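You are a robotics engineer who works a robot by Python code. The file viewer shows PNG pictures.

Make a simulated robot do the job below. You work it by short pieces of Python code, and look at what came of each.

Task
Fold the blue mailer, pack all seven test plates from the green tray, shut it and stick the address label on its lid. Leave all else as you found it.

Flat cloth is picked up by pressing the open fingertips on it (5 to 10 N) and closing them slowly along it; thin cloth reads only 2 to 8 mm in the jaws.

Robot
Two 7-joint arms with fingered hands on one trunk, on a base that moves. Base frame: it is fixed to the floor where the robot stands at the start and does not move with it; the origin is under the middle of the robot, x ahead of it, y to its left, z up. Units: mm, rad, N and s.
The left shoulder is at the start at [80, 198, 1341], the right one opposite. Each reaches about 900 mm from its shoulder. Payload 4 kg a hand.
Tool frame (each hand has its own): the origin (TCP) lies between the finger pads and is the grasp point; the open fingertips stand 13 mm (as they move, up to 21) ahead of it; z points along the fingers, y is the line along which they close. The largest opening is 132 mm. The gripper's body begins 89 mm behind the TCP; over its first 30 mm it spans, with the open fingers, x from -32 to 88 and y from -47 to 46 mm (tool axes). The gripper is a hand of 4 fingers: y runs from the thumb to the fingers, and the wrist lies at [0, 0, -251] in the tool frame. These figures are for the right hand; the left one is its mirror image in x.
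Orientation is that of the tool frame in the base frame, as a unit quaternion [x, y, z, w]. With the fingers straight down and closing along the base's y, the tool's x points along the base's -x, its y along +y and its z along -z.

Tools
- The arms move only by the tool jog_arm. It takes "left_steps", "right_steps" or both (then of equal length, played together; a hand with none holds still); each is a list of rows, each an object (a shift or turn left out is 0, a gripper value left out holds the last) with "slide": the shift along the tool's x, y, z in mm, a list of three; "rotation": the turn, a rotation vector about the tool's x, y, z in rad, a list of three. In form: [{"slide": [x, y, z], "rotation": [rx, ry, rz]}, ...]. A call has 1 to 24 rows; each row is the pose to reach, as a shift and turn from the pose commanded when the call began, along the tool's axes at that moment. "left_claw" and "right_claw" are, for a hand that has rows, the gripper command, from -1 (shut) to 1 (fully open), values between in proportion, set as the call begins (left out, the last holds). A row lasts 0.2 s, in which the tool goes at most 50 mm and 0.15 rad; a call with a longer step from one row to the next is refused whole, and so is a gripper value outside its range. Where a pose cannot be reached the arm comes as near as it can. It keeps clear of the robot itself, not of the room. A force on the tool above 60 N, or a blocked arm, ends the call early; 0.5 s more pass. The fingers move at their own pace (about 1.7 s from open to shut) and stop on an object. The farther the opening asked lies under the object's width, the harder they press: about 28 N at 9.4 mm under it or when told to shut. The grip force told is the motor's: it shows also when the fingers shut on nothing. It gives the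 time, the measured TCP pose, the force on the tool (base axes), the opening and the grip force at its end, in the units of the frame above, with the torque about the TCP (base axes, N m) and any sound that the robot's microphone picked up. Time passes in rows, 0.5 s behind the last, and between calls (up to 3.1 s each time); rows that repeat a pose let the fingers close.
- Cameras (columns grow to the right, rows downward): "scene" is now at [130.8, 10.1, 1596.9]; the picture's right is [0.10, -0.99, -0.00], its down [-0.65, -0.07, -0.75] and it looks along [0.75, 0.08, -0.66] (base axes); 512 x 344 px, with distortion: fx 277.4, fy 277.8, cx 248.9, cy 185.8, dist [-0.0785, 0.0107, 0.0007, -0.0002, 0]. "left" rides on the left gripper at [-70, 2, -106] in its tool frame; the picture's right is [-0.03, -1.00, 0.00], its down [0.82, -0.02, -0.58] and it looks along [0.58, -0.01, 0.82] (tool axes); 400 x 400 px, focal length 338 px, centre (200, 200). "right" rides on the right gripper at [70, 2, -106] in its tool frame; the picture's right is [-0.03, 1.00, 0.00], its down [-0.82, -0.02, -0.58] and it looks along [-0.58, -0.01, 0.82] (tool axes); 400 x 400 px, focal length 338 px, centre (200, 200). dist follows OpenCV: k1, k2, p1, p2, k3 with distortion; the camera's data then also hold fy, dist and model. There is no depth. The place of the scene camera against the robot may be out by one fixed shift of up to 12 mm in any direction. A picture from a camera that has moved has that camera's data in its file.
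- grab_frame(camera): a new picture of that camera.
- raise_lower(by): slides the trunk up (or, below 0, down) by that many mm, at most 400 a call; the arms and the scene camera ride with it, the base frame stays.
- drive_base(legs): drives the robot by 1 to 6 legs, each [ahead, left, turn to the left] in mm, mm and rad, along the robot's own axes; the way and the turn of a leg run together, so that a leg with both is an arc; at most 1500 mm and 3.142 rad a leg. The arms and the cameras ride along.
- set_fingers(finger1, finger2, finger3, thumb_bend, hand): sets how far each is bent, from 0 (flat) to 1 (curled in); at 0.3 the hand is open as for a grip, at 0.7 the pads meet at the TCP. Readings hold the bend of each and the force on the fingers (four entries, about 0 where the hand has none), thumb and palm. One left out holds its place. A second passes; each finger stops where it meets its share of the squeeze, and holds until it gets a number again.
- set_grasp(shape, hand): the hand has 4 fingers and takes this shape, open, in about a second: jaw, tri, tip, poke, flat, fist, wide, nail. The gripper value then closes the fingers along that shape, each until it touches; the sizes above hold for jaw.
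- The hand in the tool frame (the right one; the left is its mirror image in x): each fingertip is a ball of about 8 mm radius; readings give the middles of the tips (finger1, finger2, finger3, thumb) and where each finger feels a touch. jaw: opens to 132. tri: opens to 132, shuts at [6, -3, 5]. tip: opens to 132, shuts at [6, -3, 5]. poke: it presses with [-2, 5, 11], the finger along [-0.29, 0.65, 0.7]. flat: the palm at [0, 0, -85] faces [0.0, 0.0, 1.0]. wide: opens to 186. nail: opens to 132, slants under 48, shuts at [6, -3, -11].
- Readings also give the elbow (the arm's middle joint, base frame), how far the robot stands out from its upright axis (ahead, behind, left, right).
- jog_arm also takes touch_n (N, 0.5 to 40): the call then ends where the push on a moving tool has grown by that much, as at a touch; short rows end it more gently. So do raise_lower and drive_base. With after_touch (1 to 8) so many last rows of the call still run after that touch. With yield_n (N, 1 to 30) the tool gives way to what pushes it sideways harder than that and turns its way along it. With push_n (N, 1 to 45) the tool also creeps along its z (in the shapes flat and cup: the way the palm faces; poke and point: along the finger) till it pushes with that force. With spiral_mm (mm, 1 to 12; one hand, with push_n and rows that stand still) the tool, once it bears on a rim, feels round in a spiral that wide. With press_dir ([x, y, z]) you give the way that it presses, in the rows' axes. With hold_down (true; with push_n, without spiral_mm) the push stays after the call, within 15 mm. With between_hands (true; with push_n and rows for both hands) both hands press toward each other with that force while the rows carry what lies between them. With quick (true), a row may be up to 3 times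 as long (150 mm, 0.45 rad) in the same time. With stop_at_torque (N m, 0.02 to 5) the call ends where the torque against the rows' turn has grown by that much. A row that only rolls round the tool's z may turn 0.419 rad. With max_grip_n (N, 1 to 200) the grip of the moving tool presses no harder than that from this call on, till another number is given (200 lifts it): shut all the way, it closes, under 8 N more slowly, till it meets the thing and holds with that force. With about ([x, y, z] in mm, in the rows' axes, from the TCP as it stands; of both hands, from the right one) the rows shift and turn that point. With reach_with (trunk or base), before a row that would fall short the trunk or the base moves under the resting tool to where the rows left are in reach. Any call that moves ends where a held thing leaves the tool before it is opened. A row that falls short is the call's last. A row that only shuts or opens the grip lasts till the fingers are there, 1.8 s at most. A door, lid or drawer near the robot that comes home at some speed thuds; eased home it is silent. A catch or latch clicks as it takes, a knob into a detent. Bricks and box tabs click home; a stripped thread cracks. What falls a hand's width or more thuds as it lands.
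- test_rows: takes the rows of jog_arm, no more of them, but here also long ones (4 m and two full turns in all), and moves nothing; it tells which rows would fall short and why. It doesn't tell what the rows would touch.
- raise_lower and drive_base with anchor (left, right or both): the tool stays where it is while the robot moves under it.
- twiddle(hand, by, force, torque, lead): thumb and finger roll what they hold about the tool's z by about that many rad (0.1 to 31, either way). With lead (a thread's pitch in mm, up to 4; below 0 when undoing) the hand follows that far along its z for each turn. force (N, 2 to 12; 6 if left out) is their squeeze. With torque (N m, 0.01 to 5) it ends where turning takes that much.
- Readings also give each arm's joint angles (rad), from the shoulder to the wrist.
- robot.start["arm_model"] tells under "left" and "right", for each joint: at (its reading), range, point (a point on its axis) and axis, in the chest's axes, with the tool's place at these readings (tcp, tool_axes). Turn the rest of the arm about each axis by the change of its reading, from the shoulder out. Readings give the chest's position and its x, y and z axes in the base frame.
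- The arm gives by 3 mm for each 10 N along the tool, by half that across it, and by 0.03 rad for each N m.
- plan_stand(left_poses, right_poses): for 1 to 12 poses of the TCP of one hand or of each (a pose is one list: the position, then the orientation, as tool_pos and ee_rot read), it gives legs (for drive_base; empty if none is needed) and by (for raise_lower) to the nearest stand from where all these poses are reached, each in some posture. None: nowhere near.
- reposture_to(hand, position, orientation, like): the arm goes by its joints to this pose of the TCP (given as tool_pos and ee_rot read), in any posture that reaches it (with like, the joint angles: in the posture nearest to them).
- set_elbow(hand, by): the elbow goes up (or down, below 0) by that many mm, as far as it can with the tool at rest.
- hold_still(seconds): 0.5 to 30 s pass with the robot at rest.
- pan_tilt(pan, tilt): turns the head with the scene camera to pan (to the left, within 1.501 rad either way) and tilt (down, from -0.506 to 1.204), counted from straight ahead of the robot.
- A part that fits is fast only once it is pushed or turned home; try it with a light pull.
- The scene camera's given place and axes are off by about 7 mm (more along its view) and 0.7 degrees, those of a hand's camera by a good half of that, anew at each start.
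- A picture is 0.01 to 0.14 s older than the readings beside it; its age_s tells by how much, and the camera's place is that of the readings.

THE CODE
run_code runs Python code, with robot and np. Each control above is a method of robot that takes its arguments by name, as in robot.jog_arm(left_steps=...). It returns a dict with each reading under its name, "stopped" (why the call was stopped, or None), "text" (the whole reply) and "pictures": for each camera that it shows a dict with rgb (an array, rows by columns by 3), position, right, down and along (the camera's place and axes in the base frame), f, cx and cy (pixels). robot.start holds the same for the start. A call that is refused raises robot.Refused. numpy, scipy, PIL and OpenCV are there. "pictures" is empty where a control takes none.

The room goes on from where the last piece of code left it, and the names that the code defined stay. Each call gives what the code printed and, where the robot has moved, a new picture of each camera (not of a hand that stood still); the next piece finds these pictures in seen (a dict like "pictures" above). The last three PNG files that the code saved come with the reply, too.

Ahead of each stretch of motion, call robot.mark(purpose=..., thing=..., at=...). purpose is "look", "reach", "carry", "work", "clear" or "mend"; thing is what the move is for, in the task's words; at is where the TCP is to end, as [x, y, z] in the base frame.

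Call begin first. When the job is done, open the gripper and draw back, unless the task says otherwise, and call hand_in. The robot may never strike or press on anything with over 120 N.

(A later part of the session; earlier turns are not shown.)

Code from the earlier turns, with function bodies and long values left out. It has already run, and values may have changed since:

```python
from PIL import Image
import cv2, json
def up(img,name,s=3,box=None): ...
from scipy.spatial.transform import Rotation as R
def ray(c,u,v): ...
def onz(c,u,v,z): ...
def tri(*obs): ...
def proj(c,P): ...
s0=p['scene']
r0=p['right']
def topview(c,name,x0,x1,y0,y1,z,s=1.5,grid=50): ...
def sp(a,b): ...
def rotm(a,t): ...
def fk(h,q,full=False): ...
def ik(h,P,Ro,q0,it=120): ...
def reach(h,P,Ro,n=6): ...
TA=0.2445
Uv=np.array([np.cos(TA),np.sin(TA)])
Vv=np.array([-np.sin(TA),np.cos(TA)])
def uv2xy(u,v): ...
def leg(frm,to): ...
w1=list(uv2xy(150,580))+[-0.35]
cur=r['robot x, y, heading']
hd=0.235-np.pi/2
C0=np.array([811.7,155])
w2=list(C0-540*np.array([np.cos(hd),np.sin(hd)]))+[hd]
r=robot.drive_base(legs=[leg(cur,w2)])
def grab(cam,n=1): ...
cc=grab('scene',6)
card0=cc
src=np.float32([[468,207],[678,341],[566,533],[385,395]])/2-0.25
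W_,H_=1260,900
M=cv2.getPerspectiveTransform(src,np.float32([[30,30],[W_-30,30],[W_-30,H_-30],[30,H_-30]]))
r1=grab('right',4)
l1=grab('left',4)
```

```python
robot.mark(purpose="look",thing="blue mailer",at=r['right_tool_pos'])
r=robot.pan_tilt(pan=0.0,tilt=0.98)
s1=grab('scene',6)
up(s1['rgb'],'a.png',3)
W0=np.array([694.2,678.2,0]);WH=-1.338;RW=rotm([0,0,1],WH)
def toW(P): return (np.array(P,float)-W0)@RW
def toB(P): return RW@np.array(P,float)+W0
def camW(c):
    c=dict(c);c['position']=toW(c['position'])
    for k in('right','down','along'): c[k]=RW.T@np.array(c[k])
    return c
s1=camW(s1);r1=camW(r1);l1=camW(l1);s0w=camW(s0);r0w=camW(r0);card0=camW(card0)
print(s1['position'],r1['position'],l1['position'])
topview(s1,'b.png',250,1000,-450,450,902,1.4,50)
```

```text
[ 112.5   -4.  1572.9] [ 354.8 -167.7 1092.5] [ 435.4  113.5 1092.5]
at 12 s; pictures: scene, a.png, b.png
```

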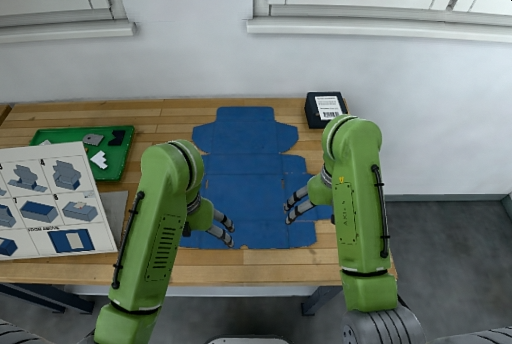

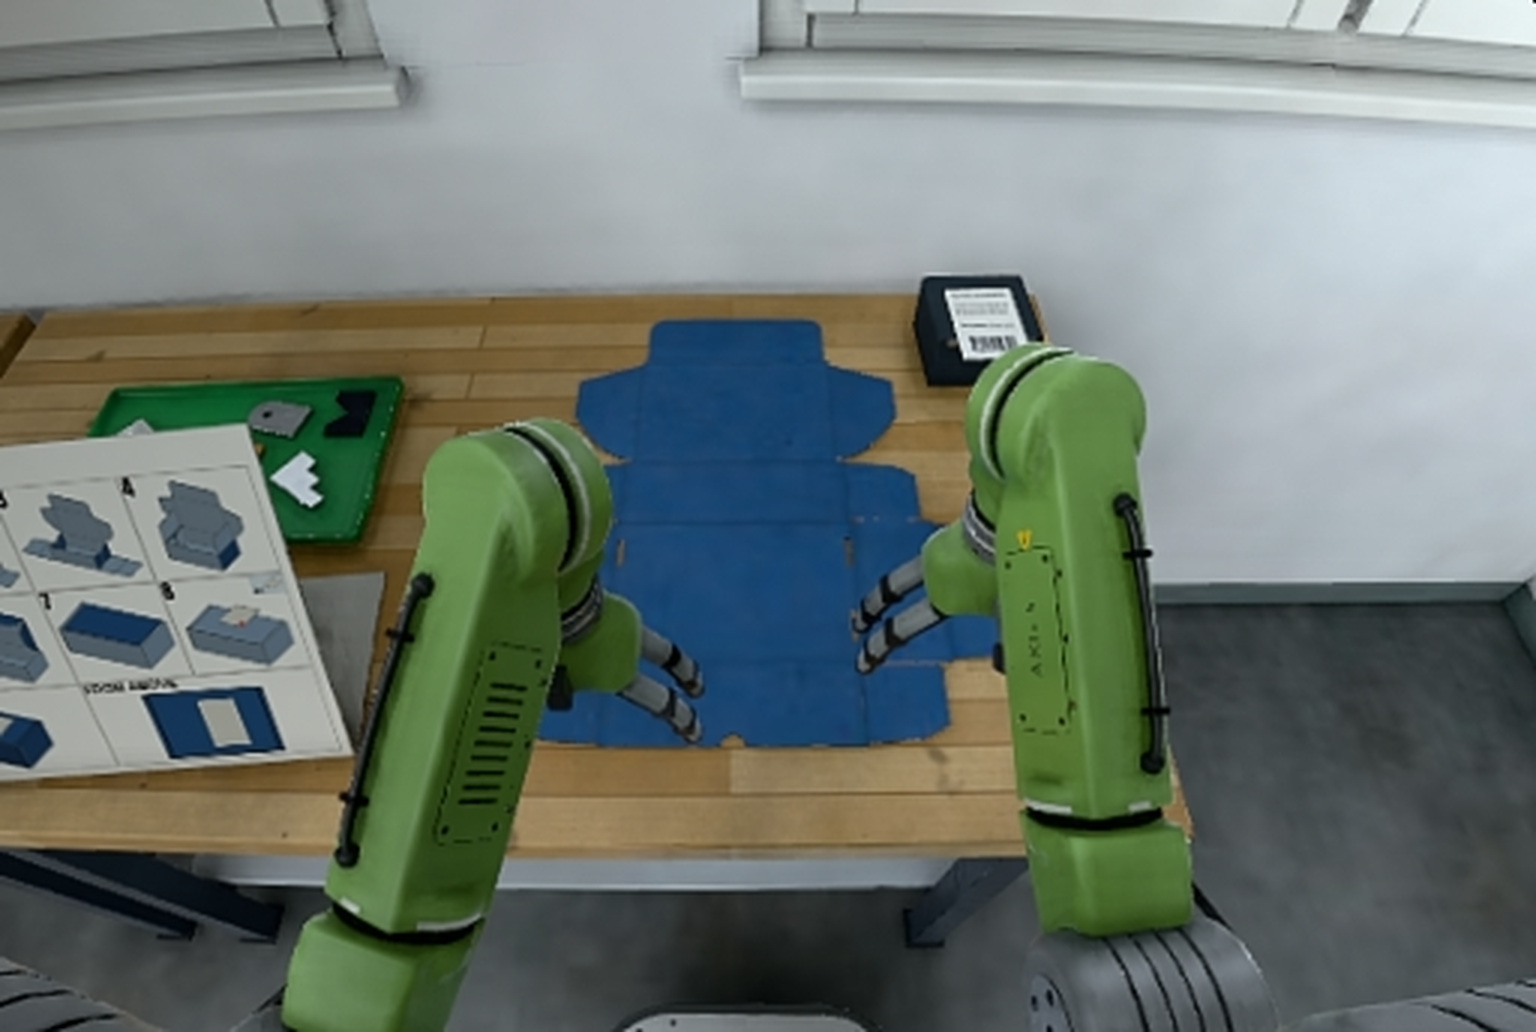

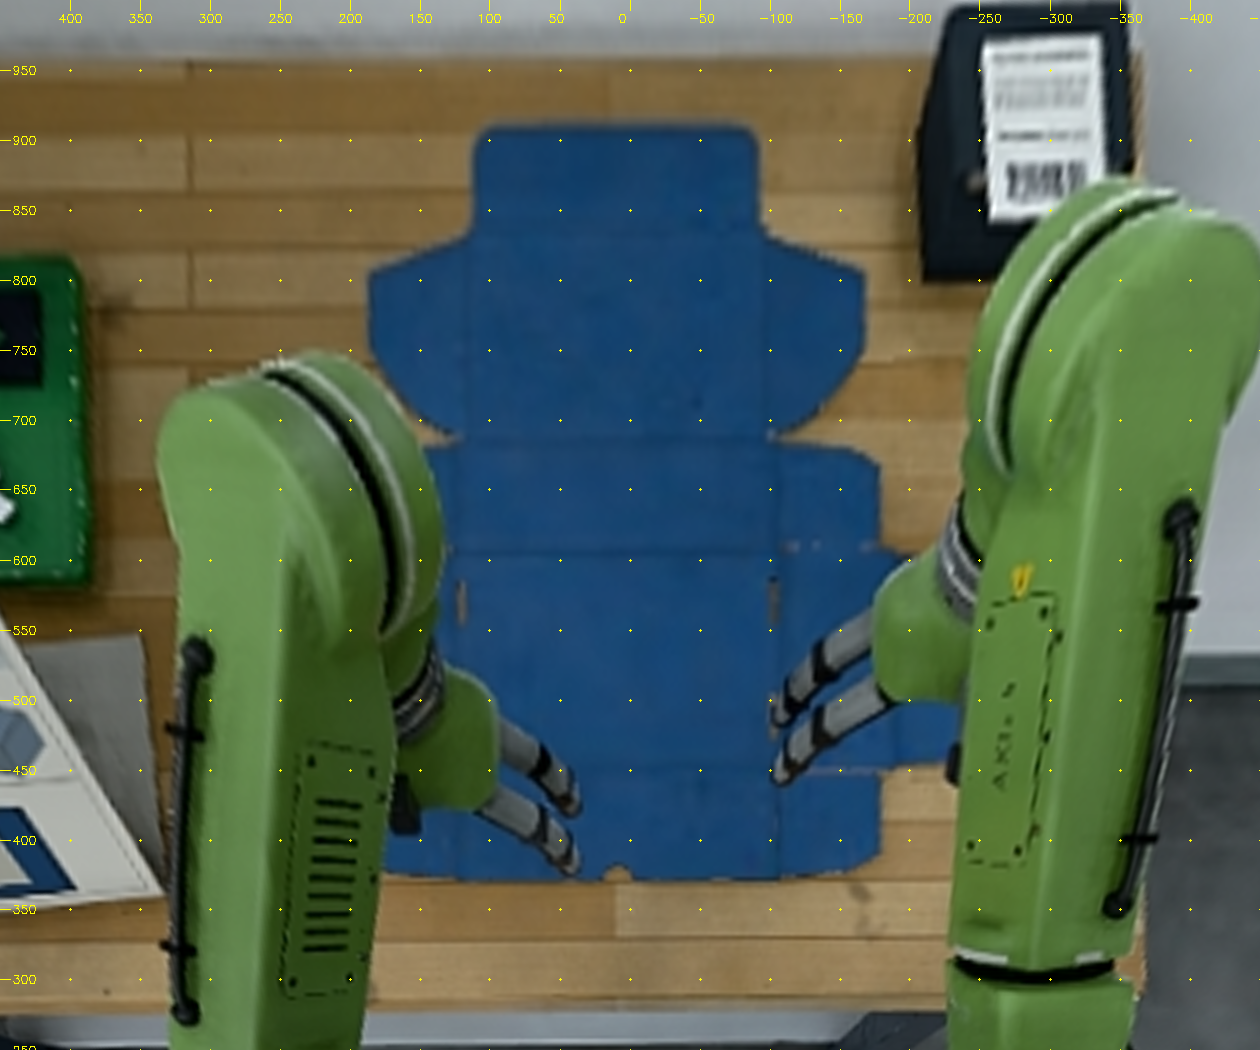

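```python
def px(a,b,s=3,box=(0,0)): return box[0]+(a+0.5)/s-0.5,box[1]+(b+0.5)/s-0.5
pts=dict(ear_c1=(555,140),ear_c2=(690,62),ear_in=(570,425),ear_root_top=(970,30),front_corner=(970,17),ear_root=(910,428),side_root_near=(895,436),side_near=(523,445),inner_near0=(523,461),inner_near=(150,485),inner_far=(287,907),inner_far0=(560,906),side_far=(562,913),side_root_far=(833,908),slot1a=(902,523),slot1b=(919,523),slot1c=(885,633),slot1d=(901,633),slot2a=(861,785),slot2b=(874,785),slot2c=(848,858),slot2d=(861,858),tab1a=(161,552),tab1b=(188,642),tab2a=(242,803),tab2b=(262,867),bear_a=(597,922),bear_b=(602,1028),bear_c=(670,1047),bear_root=(820,1050),backcrease=(1190,900),frontcrease=(1190,438),lidcrease=(1190,1050),frontedge=(1190,8))
for k,v in pts.items(): print(k,onz(r1,*px(*v),903))
def pose(r,h):
    return toW(r[h+'_tool_pos']),RW.T@R.from_quat(r[h+'_ee_rot']).as_matrix()
def tips(r,h):
    P,Ro=pose(r,h);return P+np.array(r[h+'_fingertips'])@Ro.T
for h in('left','right'):
    print(h,pose(r,h)[0],tips(r,h),proj(s1,tips(r,h)))
im=Image.fromarray(s1['rgb']).crop((190,180,330,270)).resize((1400,900),Image.LANCZOS);im=np.array(im)
for h in('left','right'):
    for u,v in proj(s1,tips(r,h)): cv2.circle(im,(int((u-190+.5)*10),int((v-180+.5)*10)),35,(255,0,0),1)
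Image.fromarray(im).save('a.png')
up(l1['rgb'],'b.png',3,(0,0,400,200))
```

```text
ear_c1 [ 390.9 -176.3  903. ]
ear_c2 [ 379.5 -153.3  903. ]
ear_in [ 444.7 -176.1  903. ]
ear_root_top [ 376.  -107.6  903. ]
front_corner [ 374.2 -107.9  903. ]
ear_root [ 447.3 -106.8  903. ]
side_root_near [ 449.  -109.6  903. ]
side_near [ 448.9 -186.   903. ]
inner_near0 [ 452.6 -186.3  903. ]
inner_near [ 456.  -265.4  903. ]
inner_far [ 594.8 -265.   903. ]
inner_far0 [ 596.7 -185.8  903. ]
side_far [ 599.9 -185.4  903. ]
side_root_far [ 599.8 -106.5  903. ]
slot1a [ 469.8 -105.2  903. ]
slot1b [ 469.9 -101.5  903. ]
slot1c [ 499.7 -104.9  903. ]
slot1d [ 499.8 -101.1  903. ]
slot2a [ 549.7 -104.4  903. ]
slot2b [ 549.8 -101.   903. ]
slot2c [ 578.2 -104.6  903. ]
slot2d [ 578.3 -101.   903. ]
tab1a [ 472.7 -267.8  903. ]
tab1b [ 497.8 -268.4  903. ]
tab2a [ 551.7 -268.1  903. ]
tab2b [ 577.3 -268.4  903. ]
bear_a [ 604.3 -175.3  903. ]
bear_b [ 658.7 -175.2  903. ]
bear_c [ 670.3 -153.   903. ]
bear_root [ 673.5 -103.1  903. ]
backcrease [599.2  -3.7 903. ]
frontcrease [451.1 -48.9 903. ]
lidcrease [677.1  20.1 903. ]
frontedge [373.9 -72.5 903. ]
left [368.4 112.4 986.6] [[386.2 186.6 981.9]
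 [350.4 186.4 981.2]
 [350.1  38.2 981.5]
 [386.5  38.7 981.2]] [[167.3 229.5]
 [165.1 244. ]
 [230.1 244.4]
 [230.5 229.7]]
right [ 426.5 -170.6  986.4] [[ 408.7  -97.   980.9]
 [ 444.2  -96.7  981.7]
 [ 444.3 -244.6  981.1]
 [ 408.7 -244.3  981.4]] [[288.  221.1]
 [286.8 207.9]
 [346.5 207.8]
 [349.2 220.7]]
at 12 s; pictures: a.png, b.png
```

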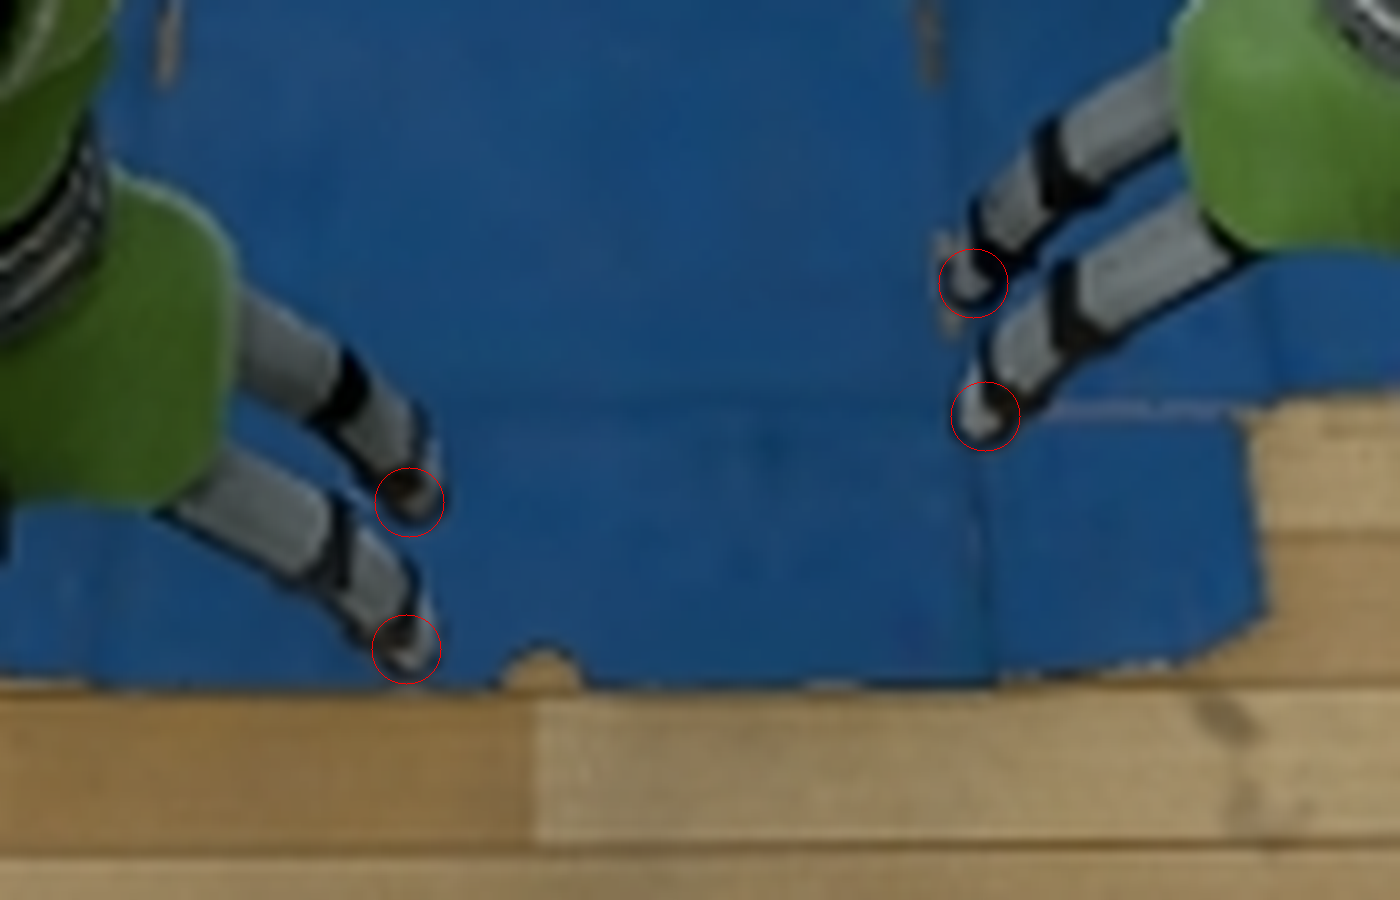

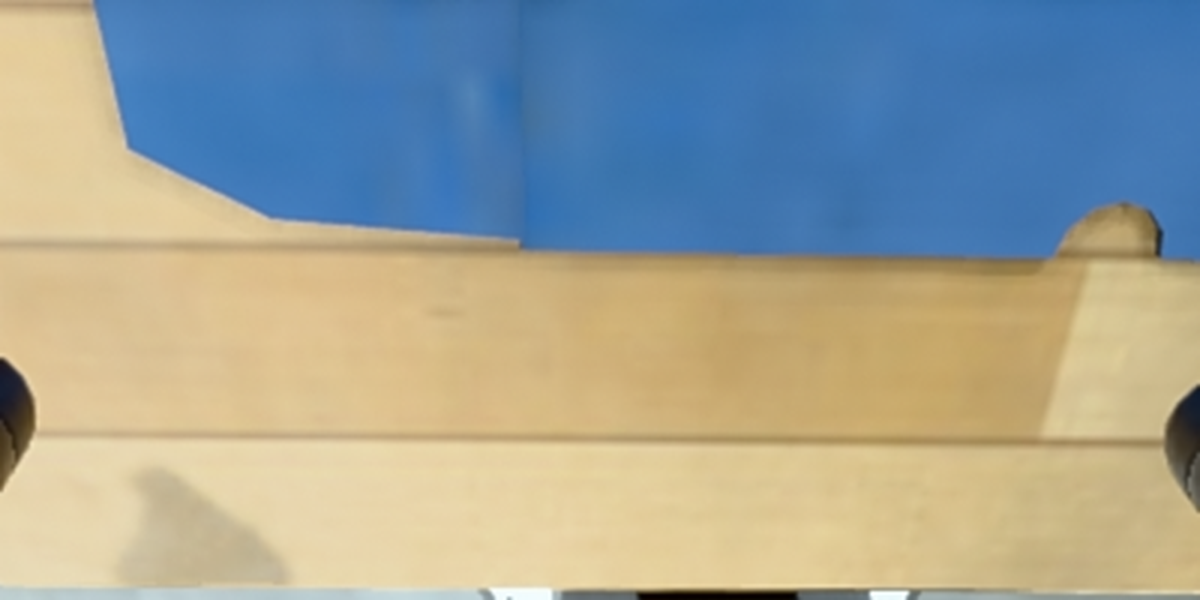

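```python
robot.mark(purpose="reach",thing="front wall of the blue mailer",at=list(toB([365,-20,915])))
r=robot.set_grasp(shape='nail',hand='right')
print(r['text'])
c=grab('right',3);up(c['rgb'],'a.png',3)
s=grab('scene',4);up(s['rgb'],'b.png',10,(270,160,370,250))
```

```text
time: 12.4
left_tool_pos: [888.5, 346.1, 986.8]
left_ee_rot: [0.62, 0.784, 0.0, -0.001]
left_force: [0.2, -0.1, -0.9]
left_moment: [0.04, -0.04, 0.0]
left_opening: 131.7
left_gripper_force: 0.0
left_shape: jaw
left_bend: [0.3, 0.3, 0.3, 0.3]
left_finger forces: [0.0, 0.1, 0.0, 0.1, 0.0, 0.0]
left_fingertips: [[-17.8, 74.2, 4.6], [18.0, 74.0, 5.3], [18.3, -74.2, 5.2], [-18.1, -73.7, 5.5]]
left_joint angles: [-0.269, -0.888, 1.637, 1.281, 1.948, 2.751, -2.496]
left_elbow: [899.0, 635.6, 1138.0]
right_tool_pos: [626.5, 224.2, 986.6]
right_ee_rot: [0.62, 0.784, 0.0, -0.001]
right_force: [-0.9, -0.4, 0.4]
right_moment: [-0.01, 0.0, -0.02]
right_opening: 132.0
right_gripper_force: 0.0
right_shape: nail
right_bend: [0.3, 0.3, 0.3, 0.3]
right_finger forces: [0.0, 0.0, 0.0, 0.0, 0.0, 0.0]
right_fingertips: [[17.8, 73.6, 5.4], [-17.7, 73.9, 4.6], [-17.9, -74.0, 5.4], [17.7, -73.7, 5.1]]
right_joint angles: [-0.093, -0.585, 1.503, 1.143, 1.847, 2.861, 0.368]
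right_elbow: [535.7, 499.3, 1129.4]
trunk travel left (down, up): [-750.0, 90.0]
robot x, y, heading: [694.3, 678.1, -1.338]
stands out: [486.0, 275.0, 299.0, 275.0]
chest position: [690.3, 676.4, 1340.2]
chest axes: [[0.2296, -0.9733, -0.0012], [0.9733, 0.2296, 0.0001], [0.0002, -0.0012, 1.0]]
head pan, tilt: [0.0, 0.979]
at 12 s; pictures: scene, a.png, b.png
```

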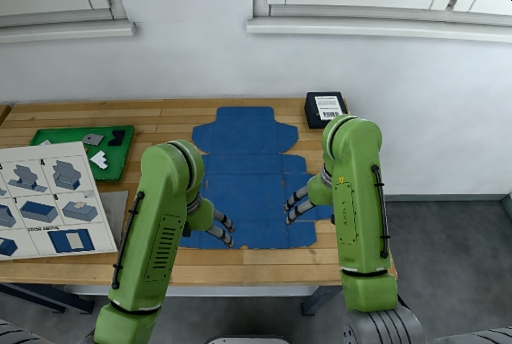

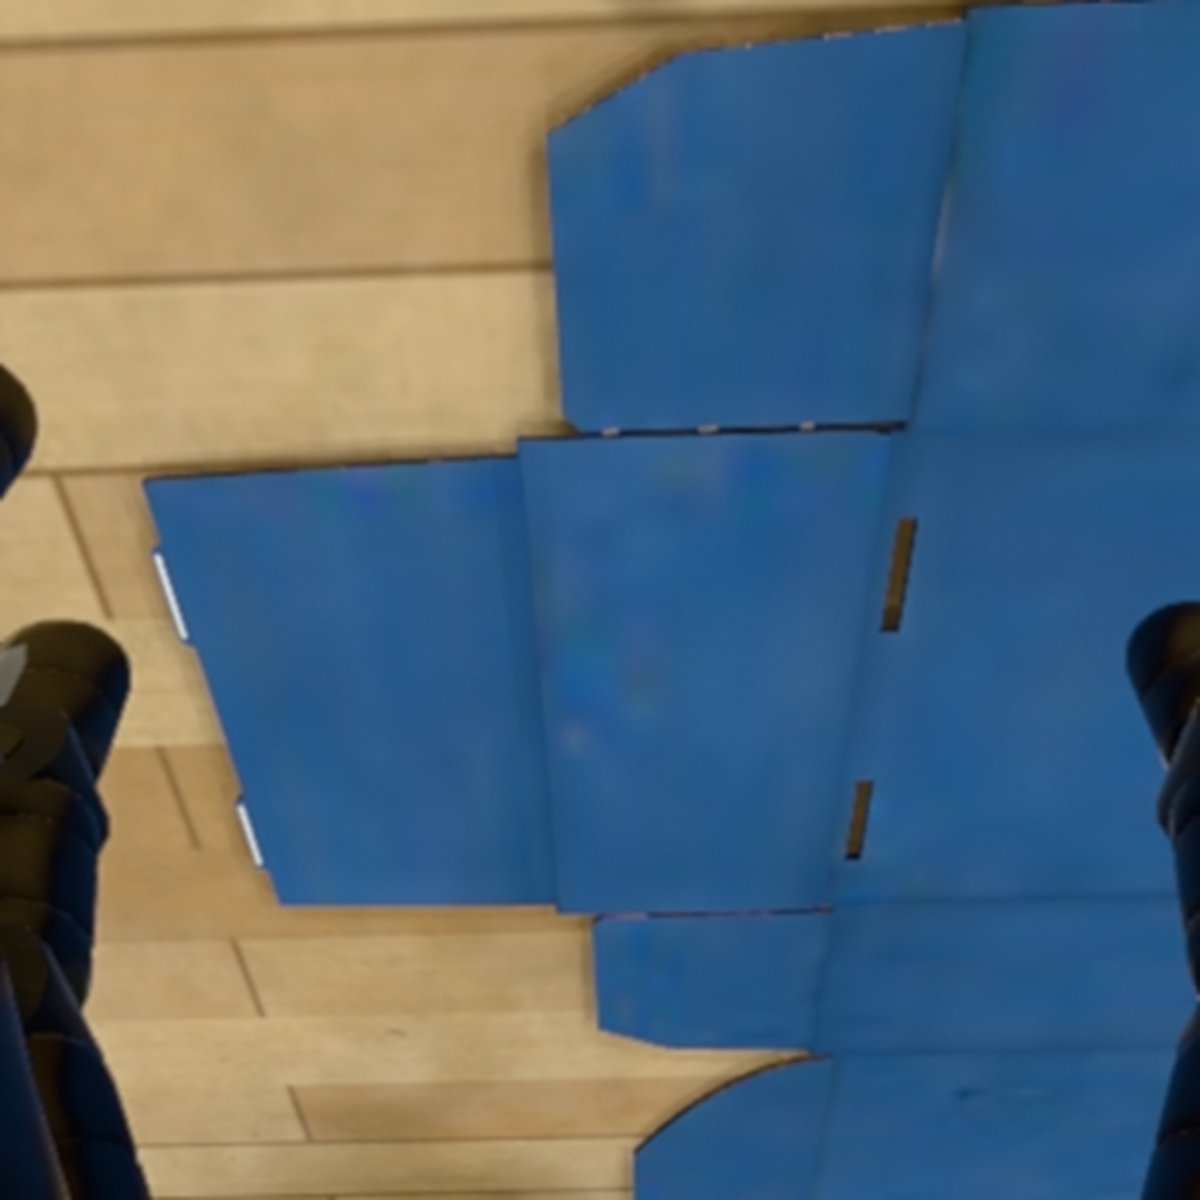

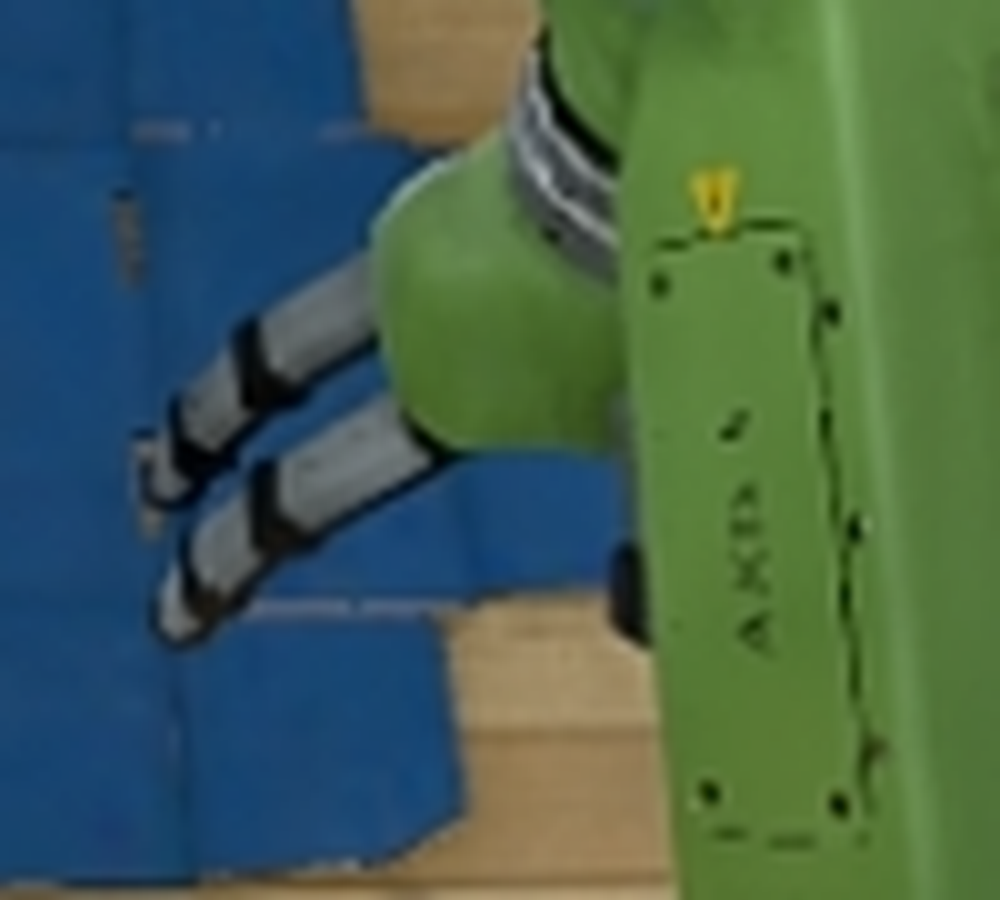

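```python
from scipy.spatial.transform import Slerp
from scipy.interpolate import CubicSpline, PchipInterpolator
X,Y,Z=np.eye(3)
D=np.pi/180
def Rx(a): return rotm(X,a*D)
def Ry(a): return rotm(Y,a*D)
def Rz(a): return rotm(Z,a*D)
Rd=np.diag([-1.,1,-1])
last=r
cmd={h:pose(r,h) for h in('left','right')}
def dense(start,wps,n=300,smooth=True):
    Ps=[start[0]]+[np.array(w[0],float) for w in wps];Rs=[start[1]]
    for w in wps: Rs.append(Rs[-1] if (len(w)<2 or w[1] is None) else w[1])
    return np.array(Ps),R.from_matrix(np.array(Rs))
def plan(hw,v=35,w=0.12,smooth=True,ease=True,n=None):
    # hw: {hand:[(P,R),...]} same number of waypoints for each hand
    d={h:dense(cmd[h],wp) for h,wp in hw.items()}
    m=len(next(iter(d.values()))[0])
    seg=np.zeros(m-1)
    for h,(Ps,Rs) in d.items():
        seg=np.maximum(seg,np.maximum(np.linalg.norm(np.diff(Ps,axis=0),axis=1)/v,(Rs[:-1].inv()*Rs[1:]).magnitude()/w))
    seg=np.maximum(seg,1e-3);T=np.r_[0,np.cumsum(seg)]
    N=n or max(1,int(np.ceil(T[-1]+(1 if ease and T[-1]>2.5 else 0))))
    while True:
        if ease and N>=4:
            wt=np.ones(N);wt[0]=wt[-1]=0.5
        else: wt=np.ones(N)
        ts=np.minimum(np.cumsum(wt)/wt.sum()*T[-1],T[-1])
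        out={};ok=True
        for h,(Ps,Rs) in d.items():
            Pi=PchipInterpolator(T,Ps)(ts) if (smooth and m>2) else np.stack([np.interp(ts,T,Ps[:,k]) for k in range(3)],1)
            Ri=Slerp(T,Rs)(ts)
            out[h]=[(Pi[i],Ri[i].as_matrix()) for i in range(N)]
            pp=np.vstack([Ps[:1],Pi]);rr=R.concatenate([Rs[0],Ri])
            if np.linalg.norm(np.diff(pp,axis=0),axis=1).max()>49 or (rr[:-1].inv()*rr[1:]).magnitude().max()>0.147: ok=False
        if ok: return out
        N+=1
def rows_of(h,ps):
    P0,R0=cmd[h]
    return [dict(slide=[float(a) for a in R0.T@(P-P0)],rotation=[float(a) for a in R.from_matrix(R0.T@Ro).as_rotvec()]) for P,Ro in ps]
def claw(o): return float(np.clip(o/66-1,-1,1))
def show(r,hs=('left','right'),tp=False):
    if r.get('stopped'): print('STOPPED:',r['stopped'])
    for h in hs:
        P,Ro=pose(r,h)
        print(h,'P',P,'dP',P-cmd[h][0],'dR%.3f'%R.from_matrix(cmd[h][1].T@Ro).magnitude(),'F',RW.T@np.array(r[h+'_force']),'open',r[h+'_opening'],'grip',r[h+'_gripper_force'],'ff',r[h+'_finger forces'],'q',np.round(r[h+'_joint angles'],2).tolist())
        if tp: print('   tips',tips(r,h).round(1).tolist(),'bend',r[h+'_bend'])
    known=('left_','right_','time','trunk travel','robot x','stands out','chest','head pan')
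    for l in r['text'].split('\n'):
        if l.strip() and (not l.startswith(known) or 'touch' in l): print('  >',l)
def play(out,lo=None,ro=None,tp=False,quiet=False,**kw):
    global last
    N=len(next(iter(out.values())));i=0
    while i<N:
        k=min(24,N-i) if N-i<=24 else int(np.ceil((N-i)/np.ceil((N-i)/24)))
        a=dict(kw)
        for h in out: a[h+'_steps']=rows_of(h,out[h][i:i+k])
        if i==0:
            if lo is not None: a['left_claw']=claw(lo)
            if ro is not None: a['right_claw']=claw(ro)
        r=robot.jog_arm(**a);last=r
        for h in out:
            if r['stopped'] or 'push_n' in kw or 'yield_n' in kw: cmd[h]=pose(r,h)
            else: cmd[h]=out[h][i+k-1]
        i+=k
        if r['stopped']: break
    if not quiet or r['stopped']: show(r,list(out),tp)
    return r
def check(out,verbose=True):
    res={}
    for h,ps in out.items():
        q=np.array(last[h+'_joint angles']);cp=toW(last['chest position']);Rc=RW.T@np.array(last['chest axes']).T
        worst=0;qs=[]
        for P,Ro in ps:
            q,ep,er=ik(h,Rc.T@(P-cp),Rc.T@Ro,q);worst=max(worst,ep+er*200);qs.append(q)
        res[h]=worst
        if verbose: print(h,len(ps),'rows, worst ik %.1f'%worst,'q end',np.round(q,2).tolist())
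    return res
def test(out):
    a={}
    for h,ps in out.items():
        idx=np.unique(np.linspace(0,len(ps)-1,min(24,len(ps))).round().astype(int))
        a[h+'_steps']=rows_of(h,[ps[i] for i in idx])
    t=robot.test_rows(**a);print(t['text']);return t
def mark(p,thing,P): robot.mark(purpose=p,thing=thing,at=[float(a) for a in toB(P)])
R90=Rz(90)@Rd
RLpin=Rx(-20)@R90
print(RLpin)
out=plan({'left':[([535,70,940],RLpin)],'right':[([352,-30,945],R90)]})
check(out);t=test(out)
```

```text
[[-0.  -1.   0. ]
 [-0.9  0.  -0.3]
 [ 0.3 -0.  -0.9]]
left 15 rows, worst ik 0.1 q end [-0.08, 0.21, 0.48, 1.35, 2.44, 2.63, -0.84]
right 15 rows, worst ik 0.2 q end [-0.56, -0.77, 1.52, 1.18, 2.15, 2.51, -0.43]
every row is in reach
left fingertips at the last pose, as now bent (base frame): [[884.0, 250.0, 930.0], [851.0, 242.0, 942.0], [885.0, 98.0, 942.0], [918.0, 106.0, 930.0]]
right fingertips at the last pose, as now bent (base frame): [[712.0, 398.0, 941.0], [747.0, 406.0, 941.0], [781.0, 262.0, 941.0], [746.0, 254.0, 941.0]]
at 12 s; pictures: scene
```

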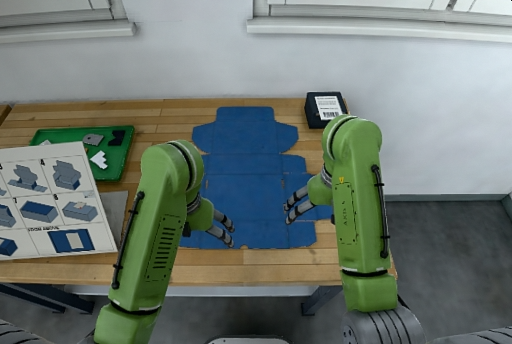

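```python
mark('reach','front wall of the blue mailer',[352,-30,945])
r=play(out,lo=16,ro=34,tp=True)
def look(cams=('left','right'),n=3,s=2.5):
    o={}
    for k in cams:
        o[k]=camW(grab(k,n))
        up(o[k]['rgb'],k+'_.png',s if k!='scene' else 4,None if k!='scene' else (100,60,400,300))
    return o
o=look(s=3);l2=o['left'];r2=o['right']
```

```text
left P [534.3  71.6 941.4] dP [-0.7  1.6  1.4] dR0.003 F [-0.7  0.2  0.1] open 17.1 grip 0.0 ff [0.0, 0.1, 0.2, 0.0, 0.0, 0.0] q [-0.08, 0.06, 0.78, 1.12, 2.55, 2.47, -0.75]
   tips [[518.6, 86.2, 930.7], [517.7, 52.9, 942.7], [549.9, 52.6, 943.1], [550.2, 87.2, 931.3]] bend [0.65, 0.66, 0.65, 0.65]
right P [350.  -29.5 945.9] dP [-2.   0.5  0.9] dR0.005 F [-0.1  1.   0.4] open 32.6 grip 0.2 ff [0.0, 0.0, 0.0, 0.0, 0.0, 0.0] q [-0.56, -0.75, 1.47, 1.22, 2.15, 2.52, -0.44]
   tips [[325.0, -47.3, 957.2], [325.1, -10.9, 957.2], [375.0, -11.1, 957.6], [375.3, -47.4, 957.6]] bend [0.64, 0.64, 0.64, 0.49]
  > left joints allow a turn about the tool's z of: [2.269, -3.84]
  > right joints allow a turn about the tool's z of: [3.665, -2.618]
at 17 s; pictures: scene, right, left, left_.png, right_.png
```

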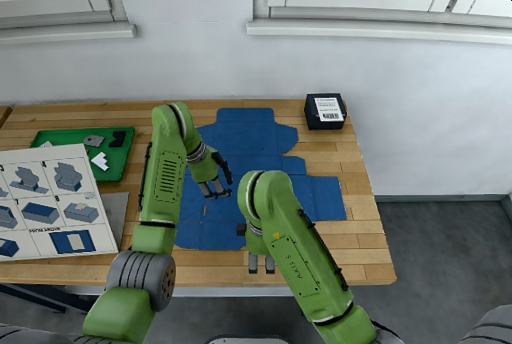

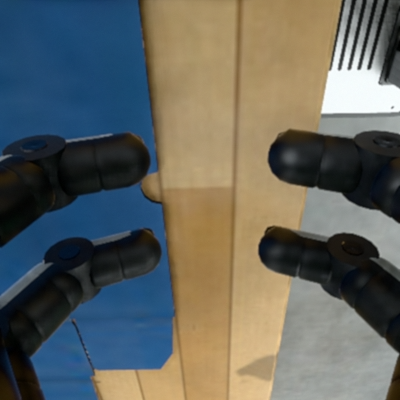

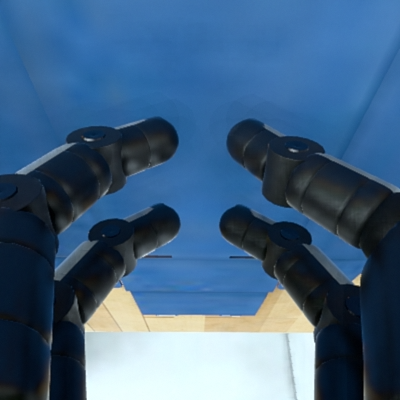

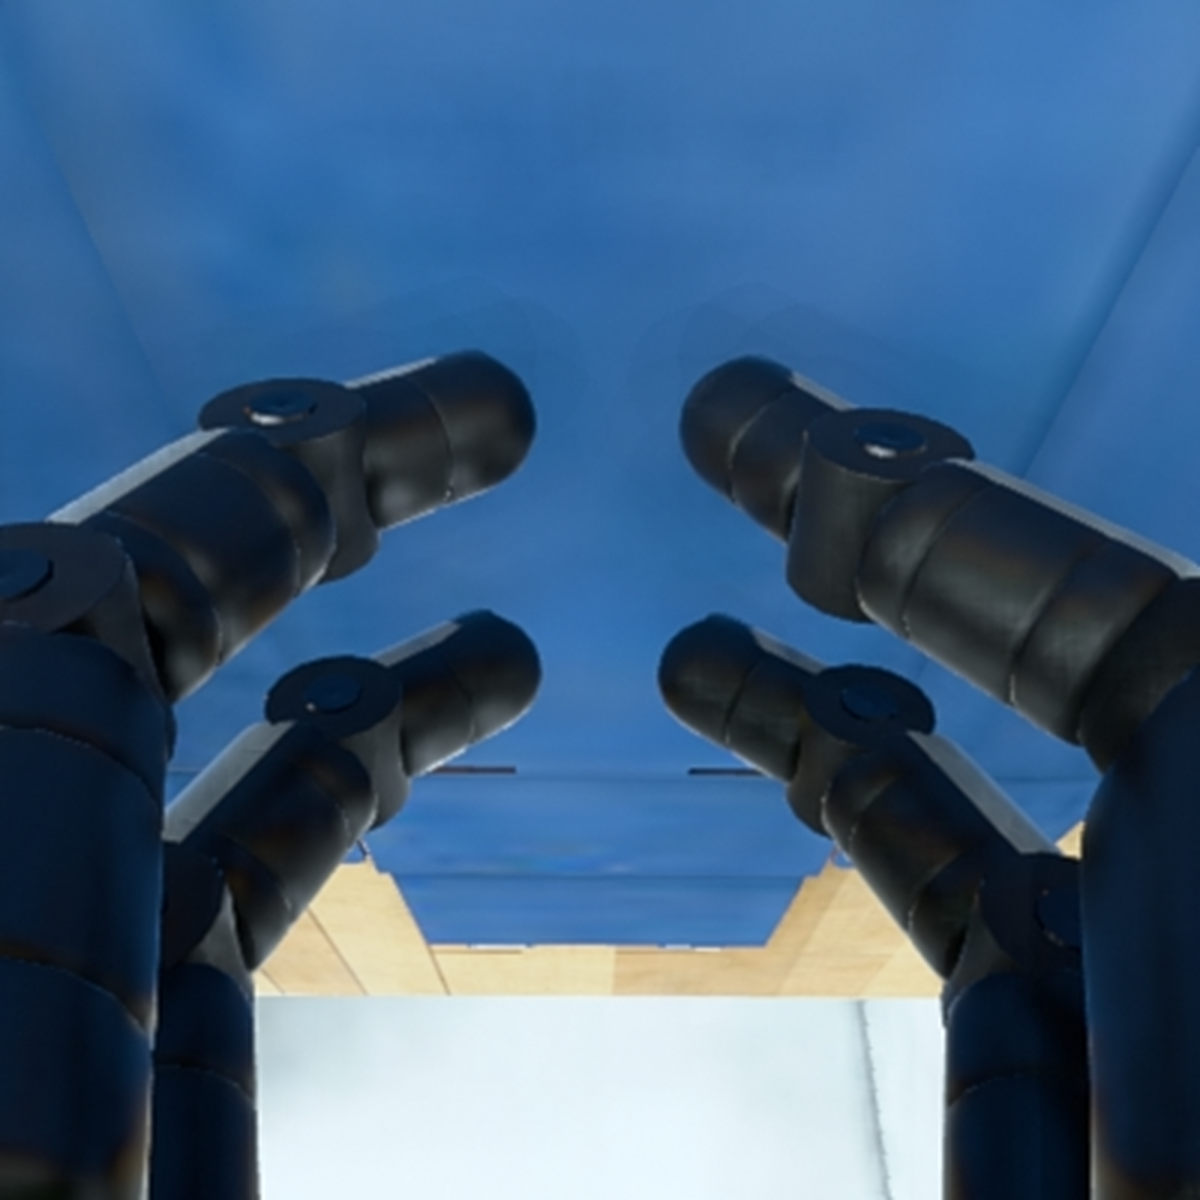

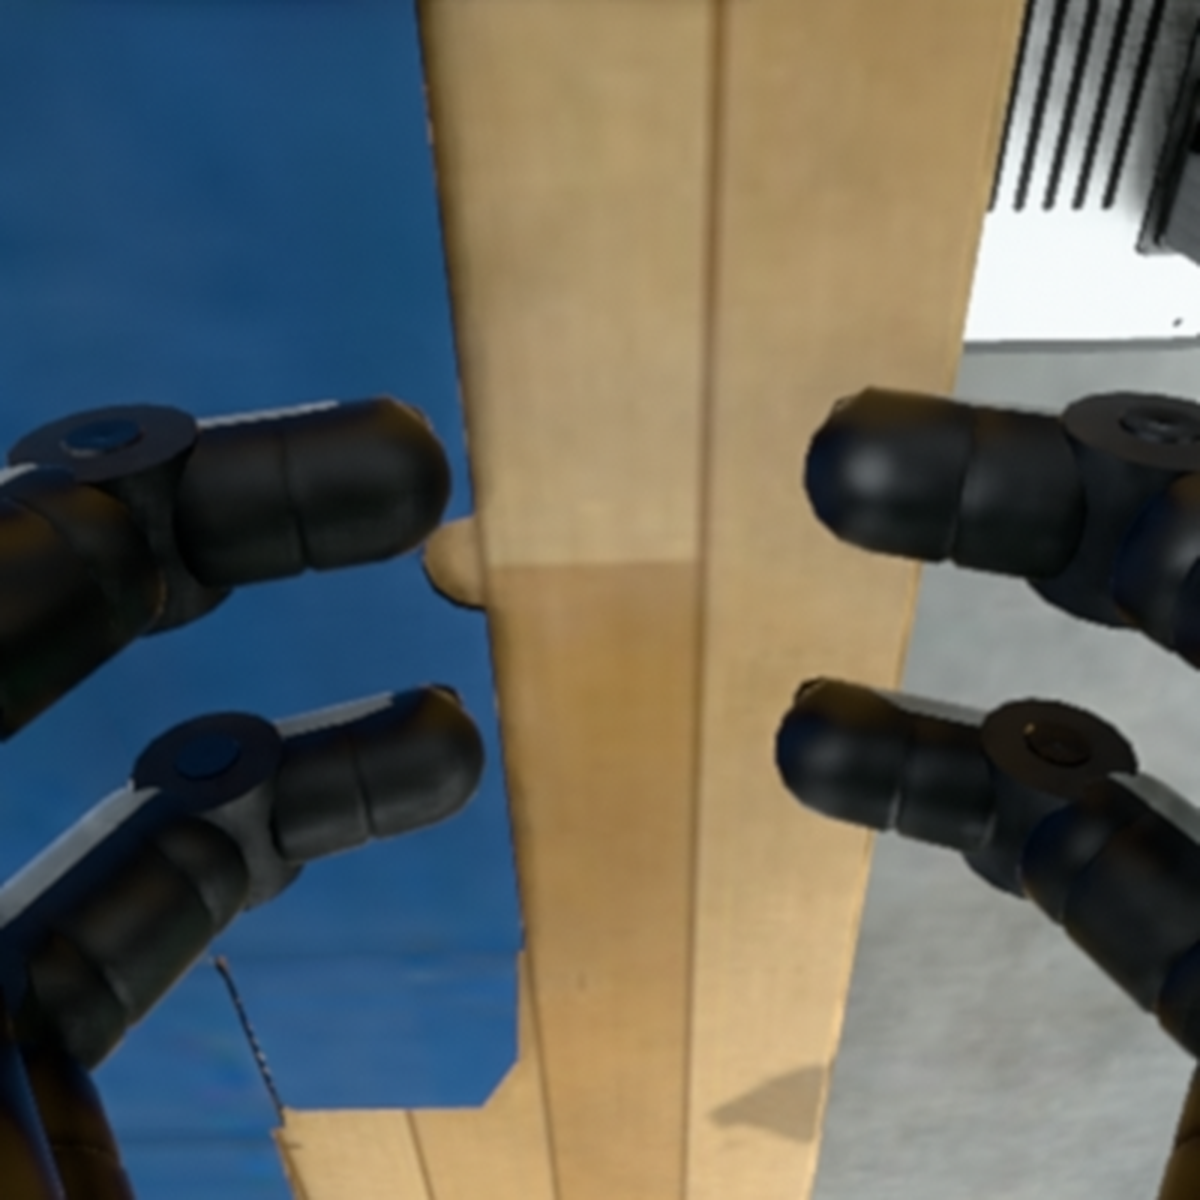

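```python
mark('work','floor of the blue mailer (hold it down)',[535,70,916])
out=plan({'left':[([535,70,912],None)]},v=4,ease=False)
r=play(out,touch_n=5,tp=True)
mark('reach','front wall of the blue mailer',[385,-30,903])
r=robot.set_fingers(finger3=0.1,thumb_bend=0.1,hand='right');last=r;show(r,tp=True)
print(r['right_fingertips'])
up(r2['rgb'],'a.png',12,(90,210,190,300))
```

```text
left P [535.   71.  913.7] dP [0.  1.  1.7] dR0.005 F [-0.1 -0.3  0.8] open 17.1 grip 0.0 ff [0.1, 0.1, 0.1, 0.0, 0.1, 0.1] q [-0.08, 0.08, 0.7, 1.13, 2.62, 2.36, -0.69]
   tips [[519.3, 85.7, 903.0], [518.4, 52.4, 915.0], [550.6, 52.0, 915.4], [550.9, 86.6, 903.6]] bend [0.65, 0.66, 0.65, 0.65]
  > left joints allow a turn about the tool's z of: [2.269, -3.665]
left P [535.   71.  914.1] dP [0.  1.  2.1] dR0.003 F [-0.8 -0.  -0.9] open 17.1 grip 0.0 ff [0.0, 0.0, 0.1, 0.0, 0.0, 0.0] q [-0.08, 0.08, 0.7, 1.13, 2.62, 2.36, -0.69]
   tips [[519.3, 85.6, 903.4], [518.4, 52.3, 915.4], [550.6, 52.0, 915.8], [550.9, 86.7, 904.0]] bend [0.65, 0.66, 0.65, 0.65]
right P [350.2 -29.4 945.9] dP [-1.8  0.6  0.9] dR0.005 F [-0.1  0.2  0.2] open 98.8 grip 0.0 ff [0.0, 0.0, 0.1, 0.0, 0.0, 0.0] q [-0.56, -0.75, 1.47, 1.22, 2.15, 2.52, -0.44]
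   tips [[325.1, -47.2, 957.2], [325.2, -10.8, 957.2], [400.1, -11.4, 946.9], [439.7, -47.3, 948.8]] bend [0.64, 0.64, 0.45, 0.31]
[[17.8, 25.1, -11.2], [-18.6, 25.0, -11.2], [-17.9, -50.0, -1.1], [18.1, -89.5, -3.3]]
at 20 s; pictures: scene, right, left, a.png
```

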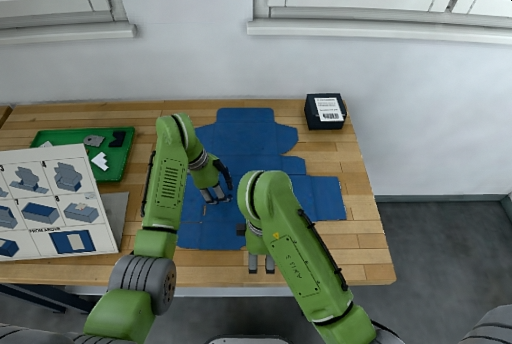

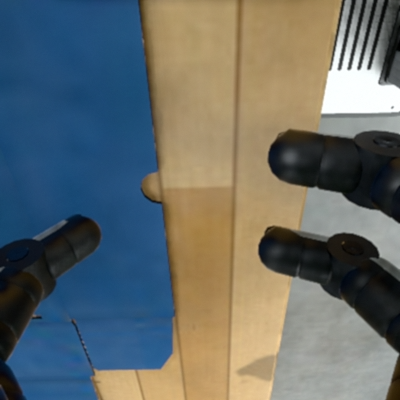

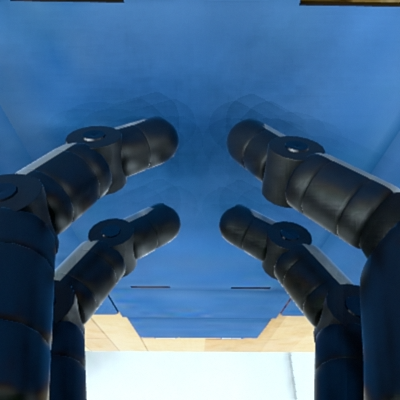

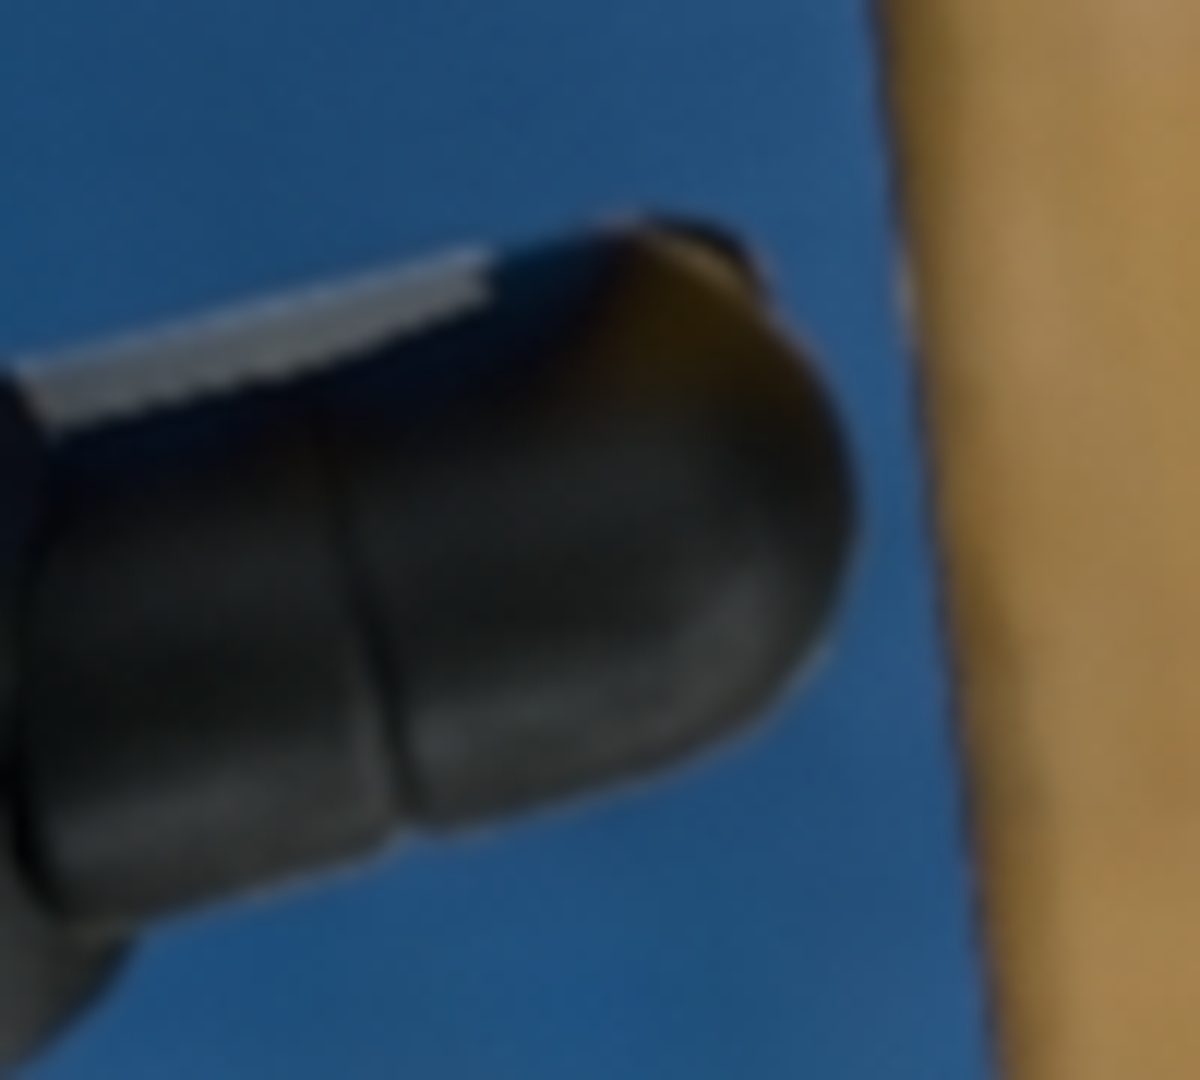

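```python
o=look(s=3);l3=o['left'];r3=o['right']
g=robot.grab_frame(camera='right');print(g.keys());print(g['text'])
print(l2['position'],l3['position'],r2['position'])
# right slots seen from r1 and l2
for a,b in [((910,523),(757,771)),((893,633),(690,771)),((867,785),(515,770))]:
    print(tri((r1,*px(*a)),(l2,*px(*b))))
print('notch',tri((l1,*px(1122,203)),(r2,*px(424,560))))
print('plank joint',tri((l1,*px(1043,437)),(r2,*px(699,561))))
print('front-left corner',tri((l1,*px(520,249)),(r2,*px(524,950))))
print('ear',tri((l1,*px(128,149)),(r2,*px(483,1106))))
```

```text
dict_keys(['stopped', 'text', 'taken', 'pictures'])
taken
[ 531.8  173.5 1016. ] [531.5 173.3 988.1] [ 348.3  -98.8 1051.9]
(array([543.1, -87.3, 867.1]), [44.1, 44.1])
(array([546.2, -93.2, 875.2]), [20.3, 20.3])
(array([525.8, -99.6, 901. ]), [19.4, 19.4])
notch (array([386.1,  10. , 883.7]), [0.3, 0.3])
plank joint (array([333.2,  11.3, 882.8]), [2.0, 2.0])
front-left corner (array([374.8, 128.7, 888.2]), [1.0, 1.0])
ear (array([391.9, 200.8, 890.9]), [1.0, 1.0])
at 20 s; pictures: left_.png, right_.png
```

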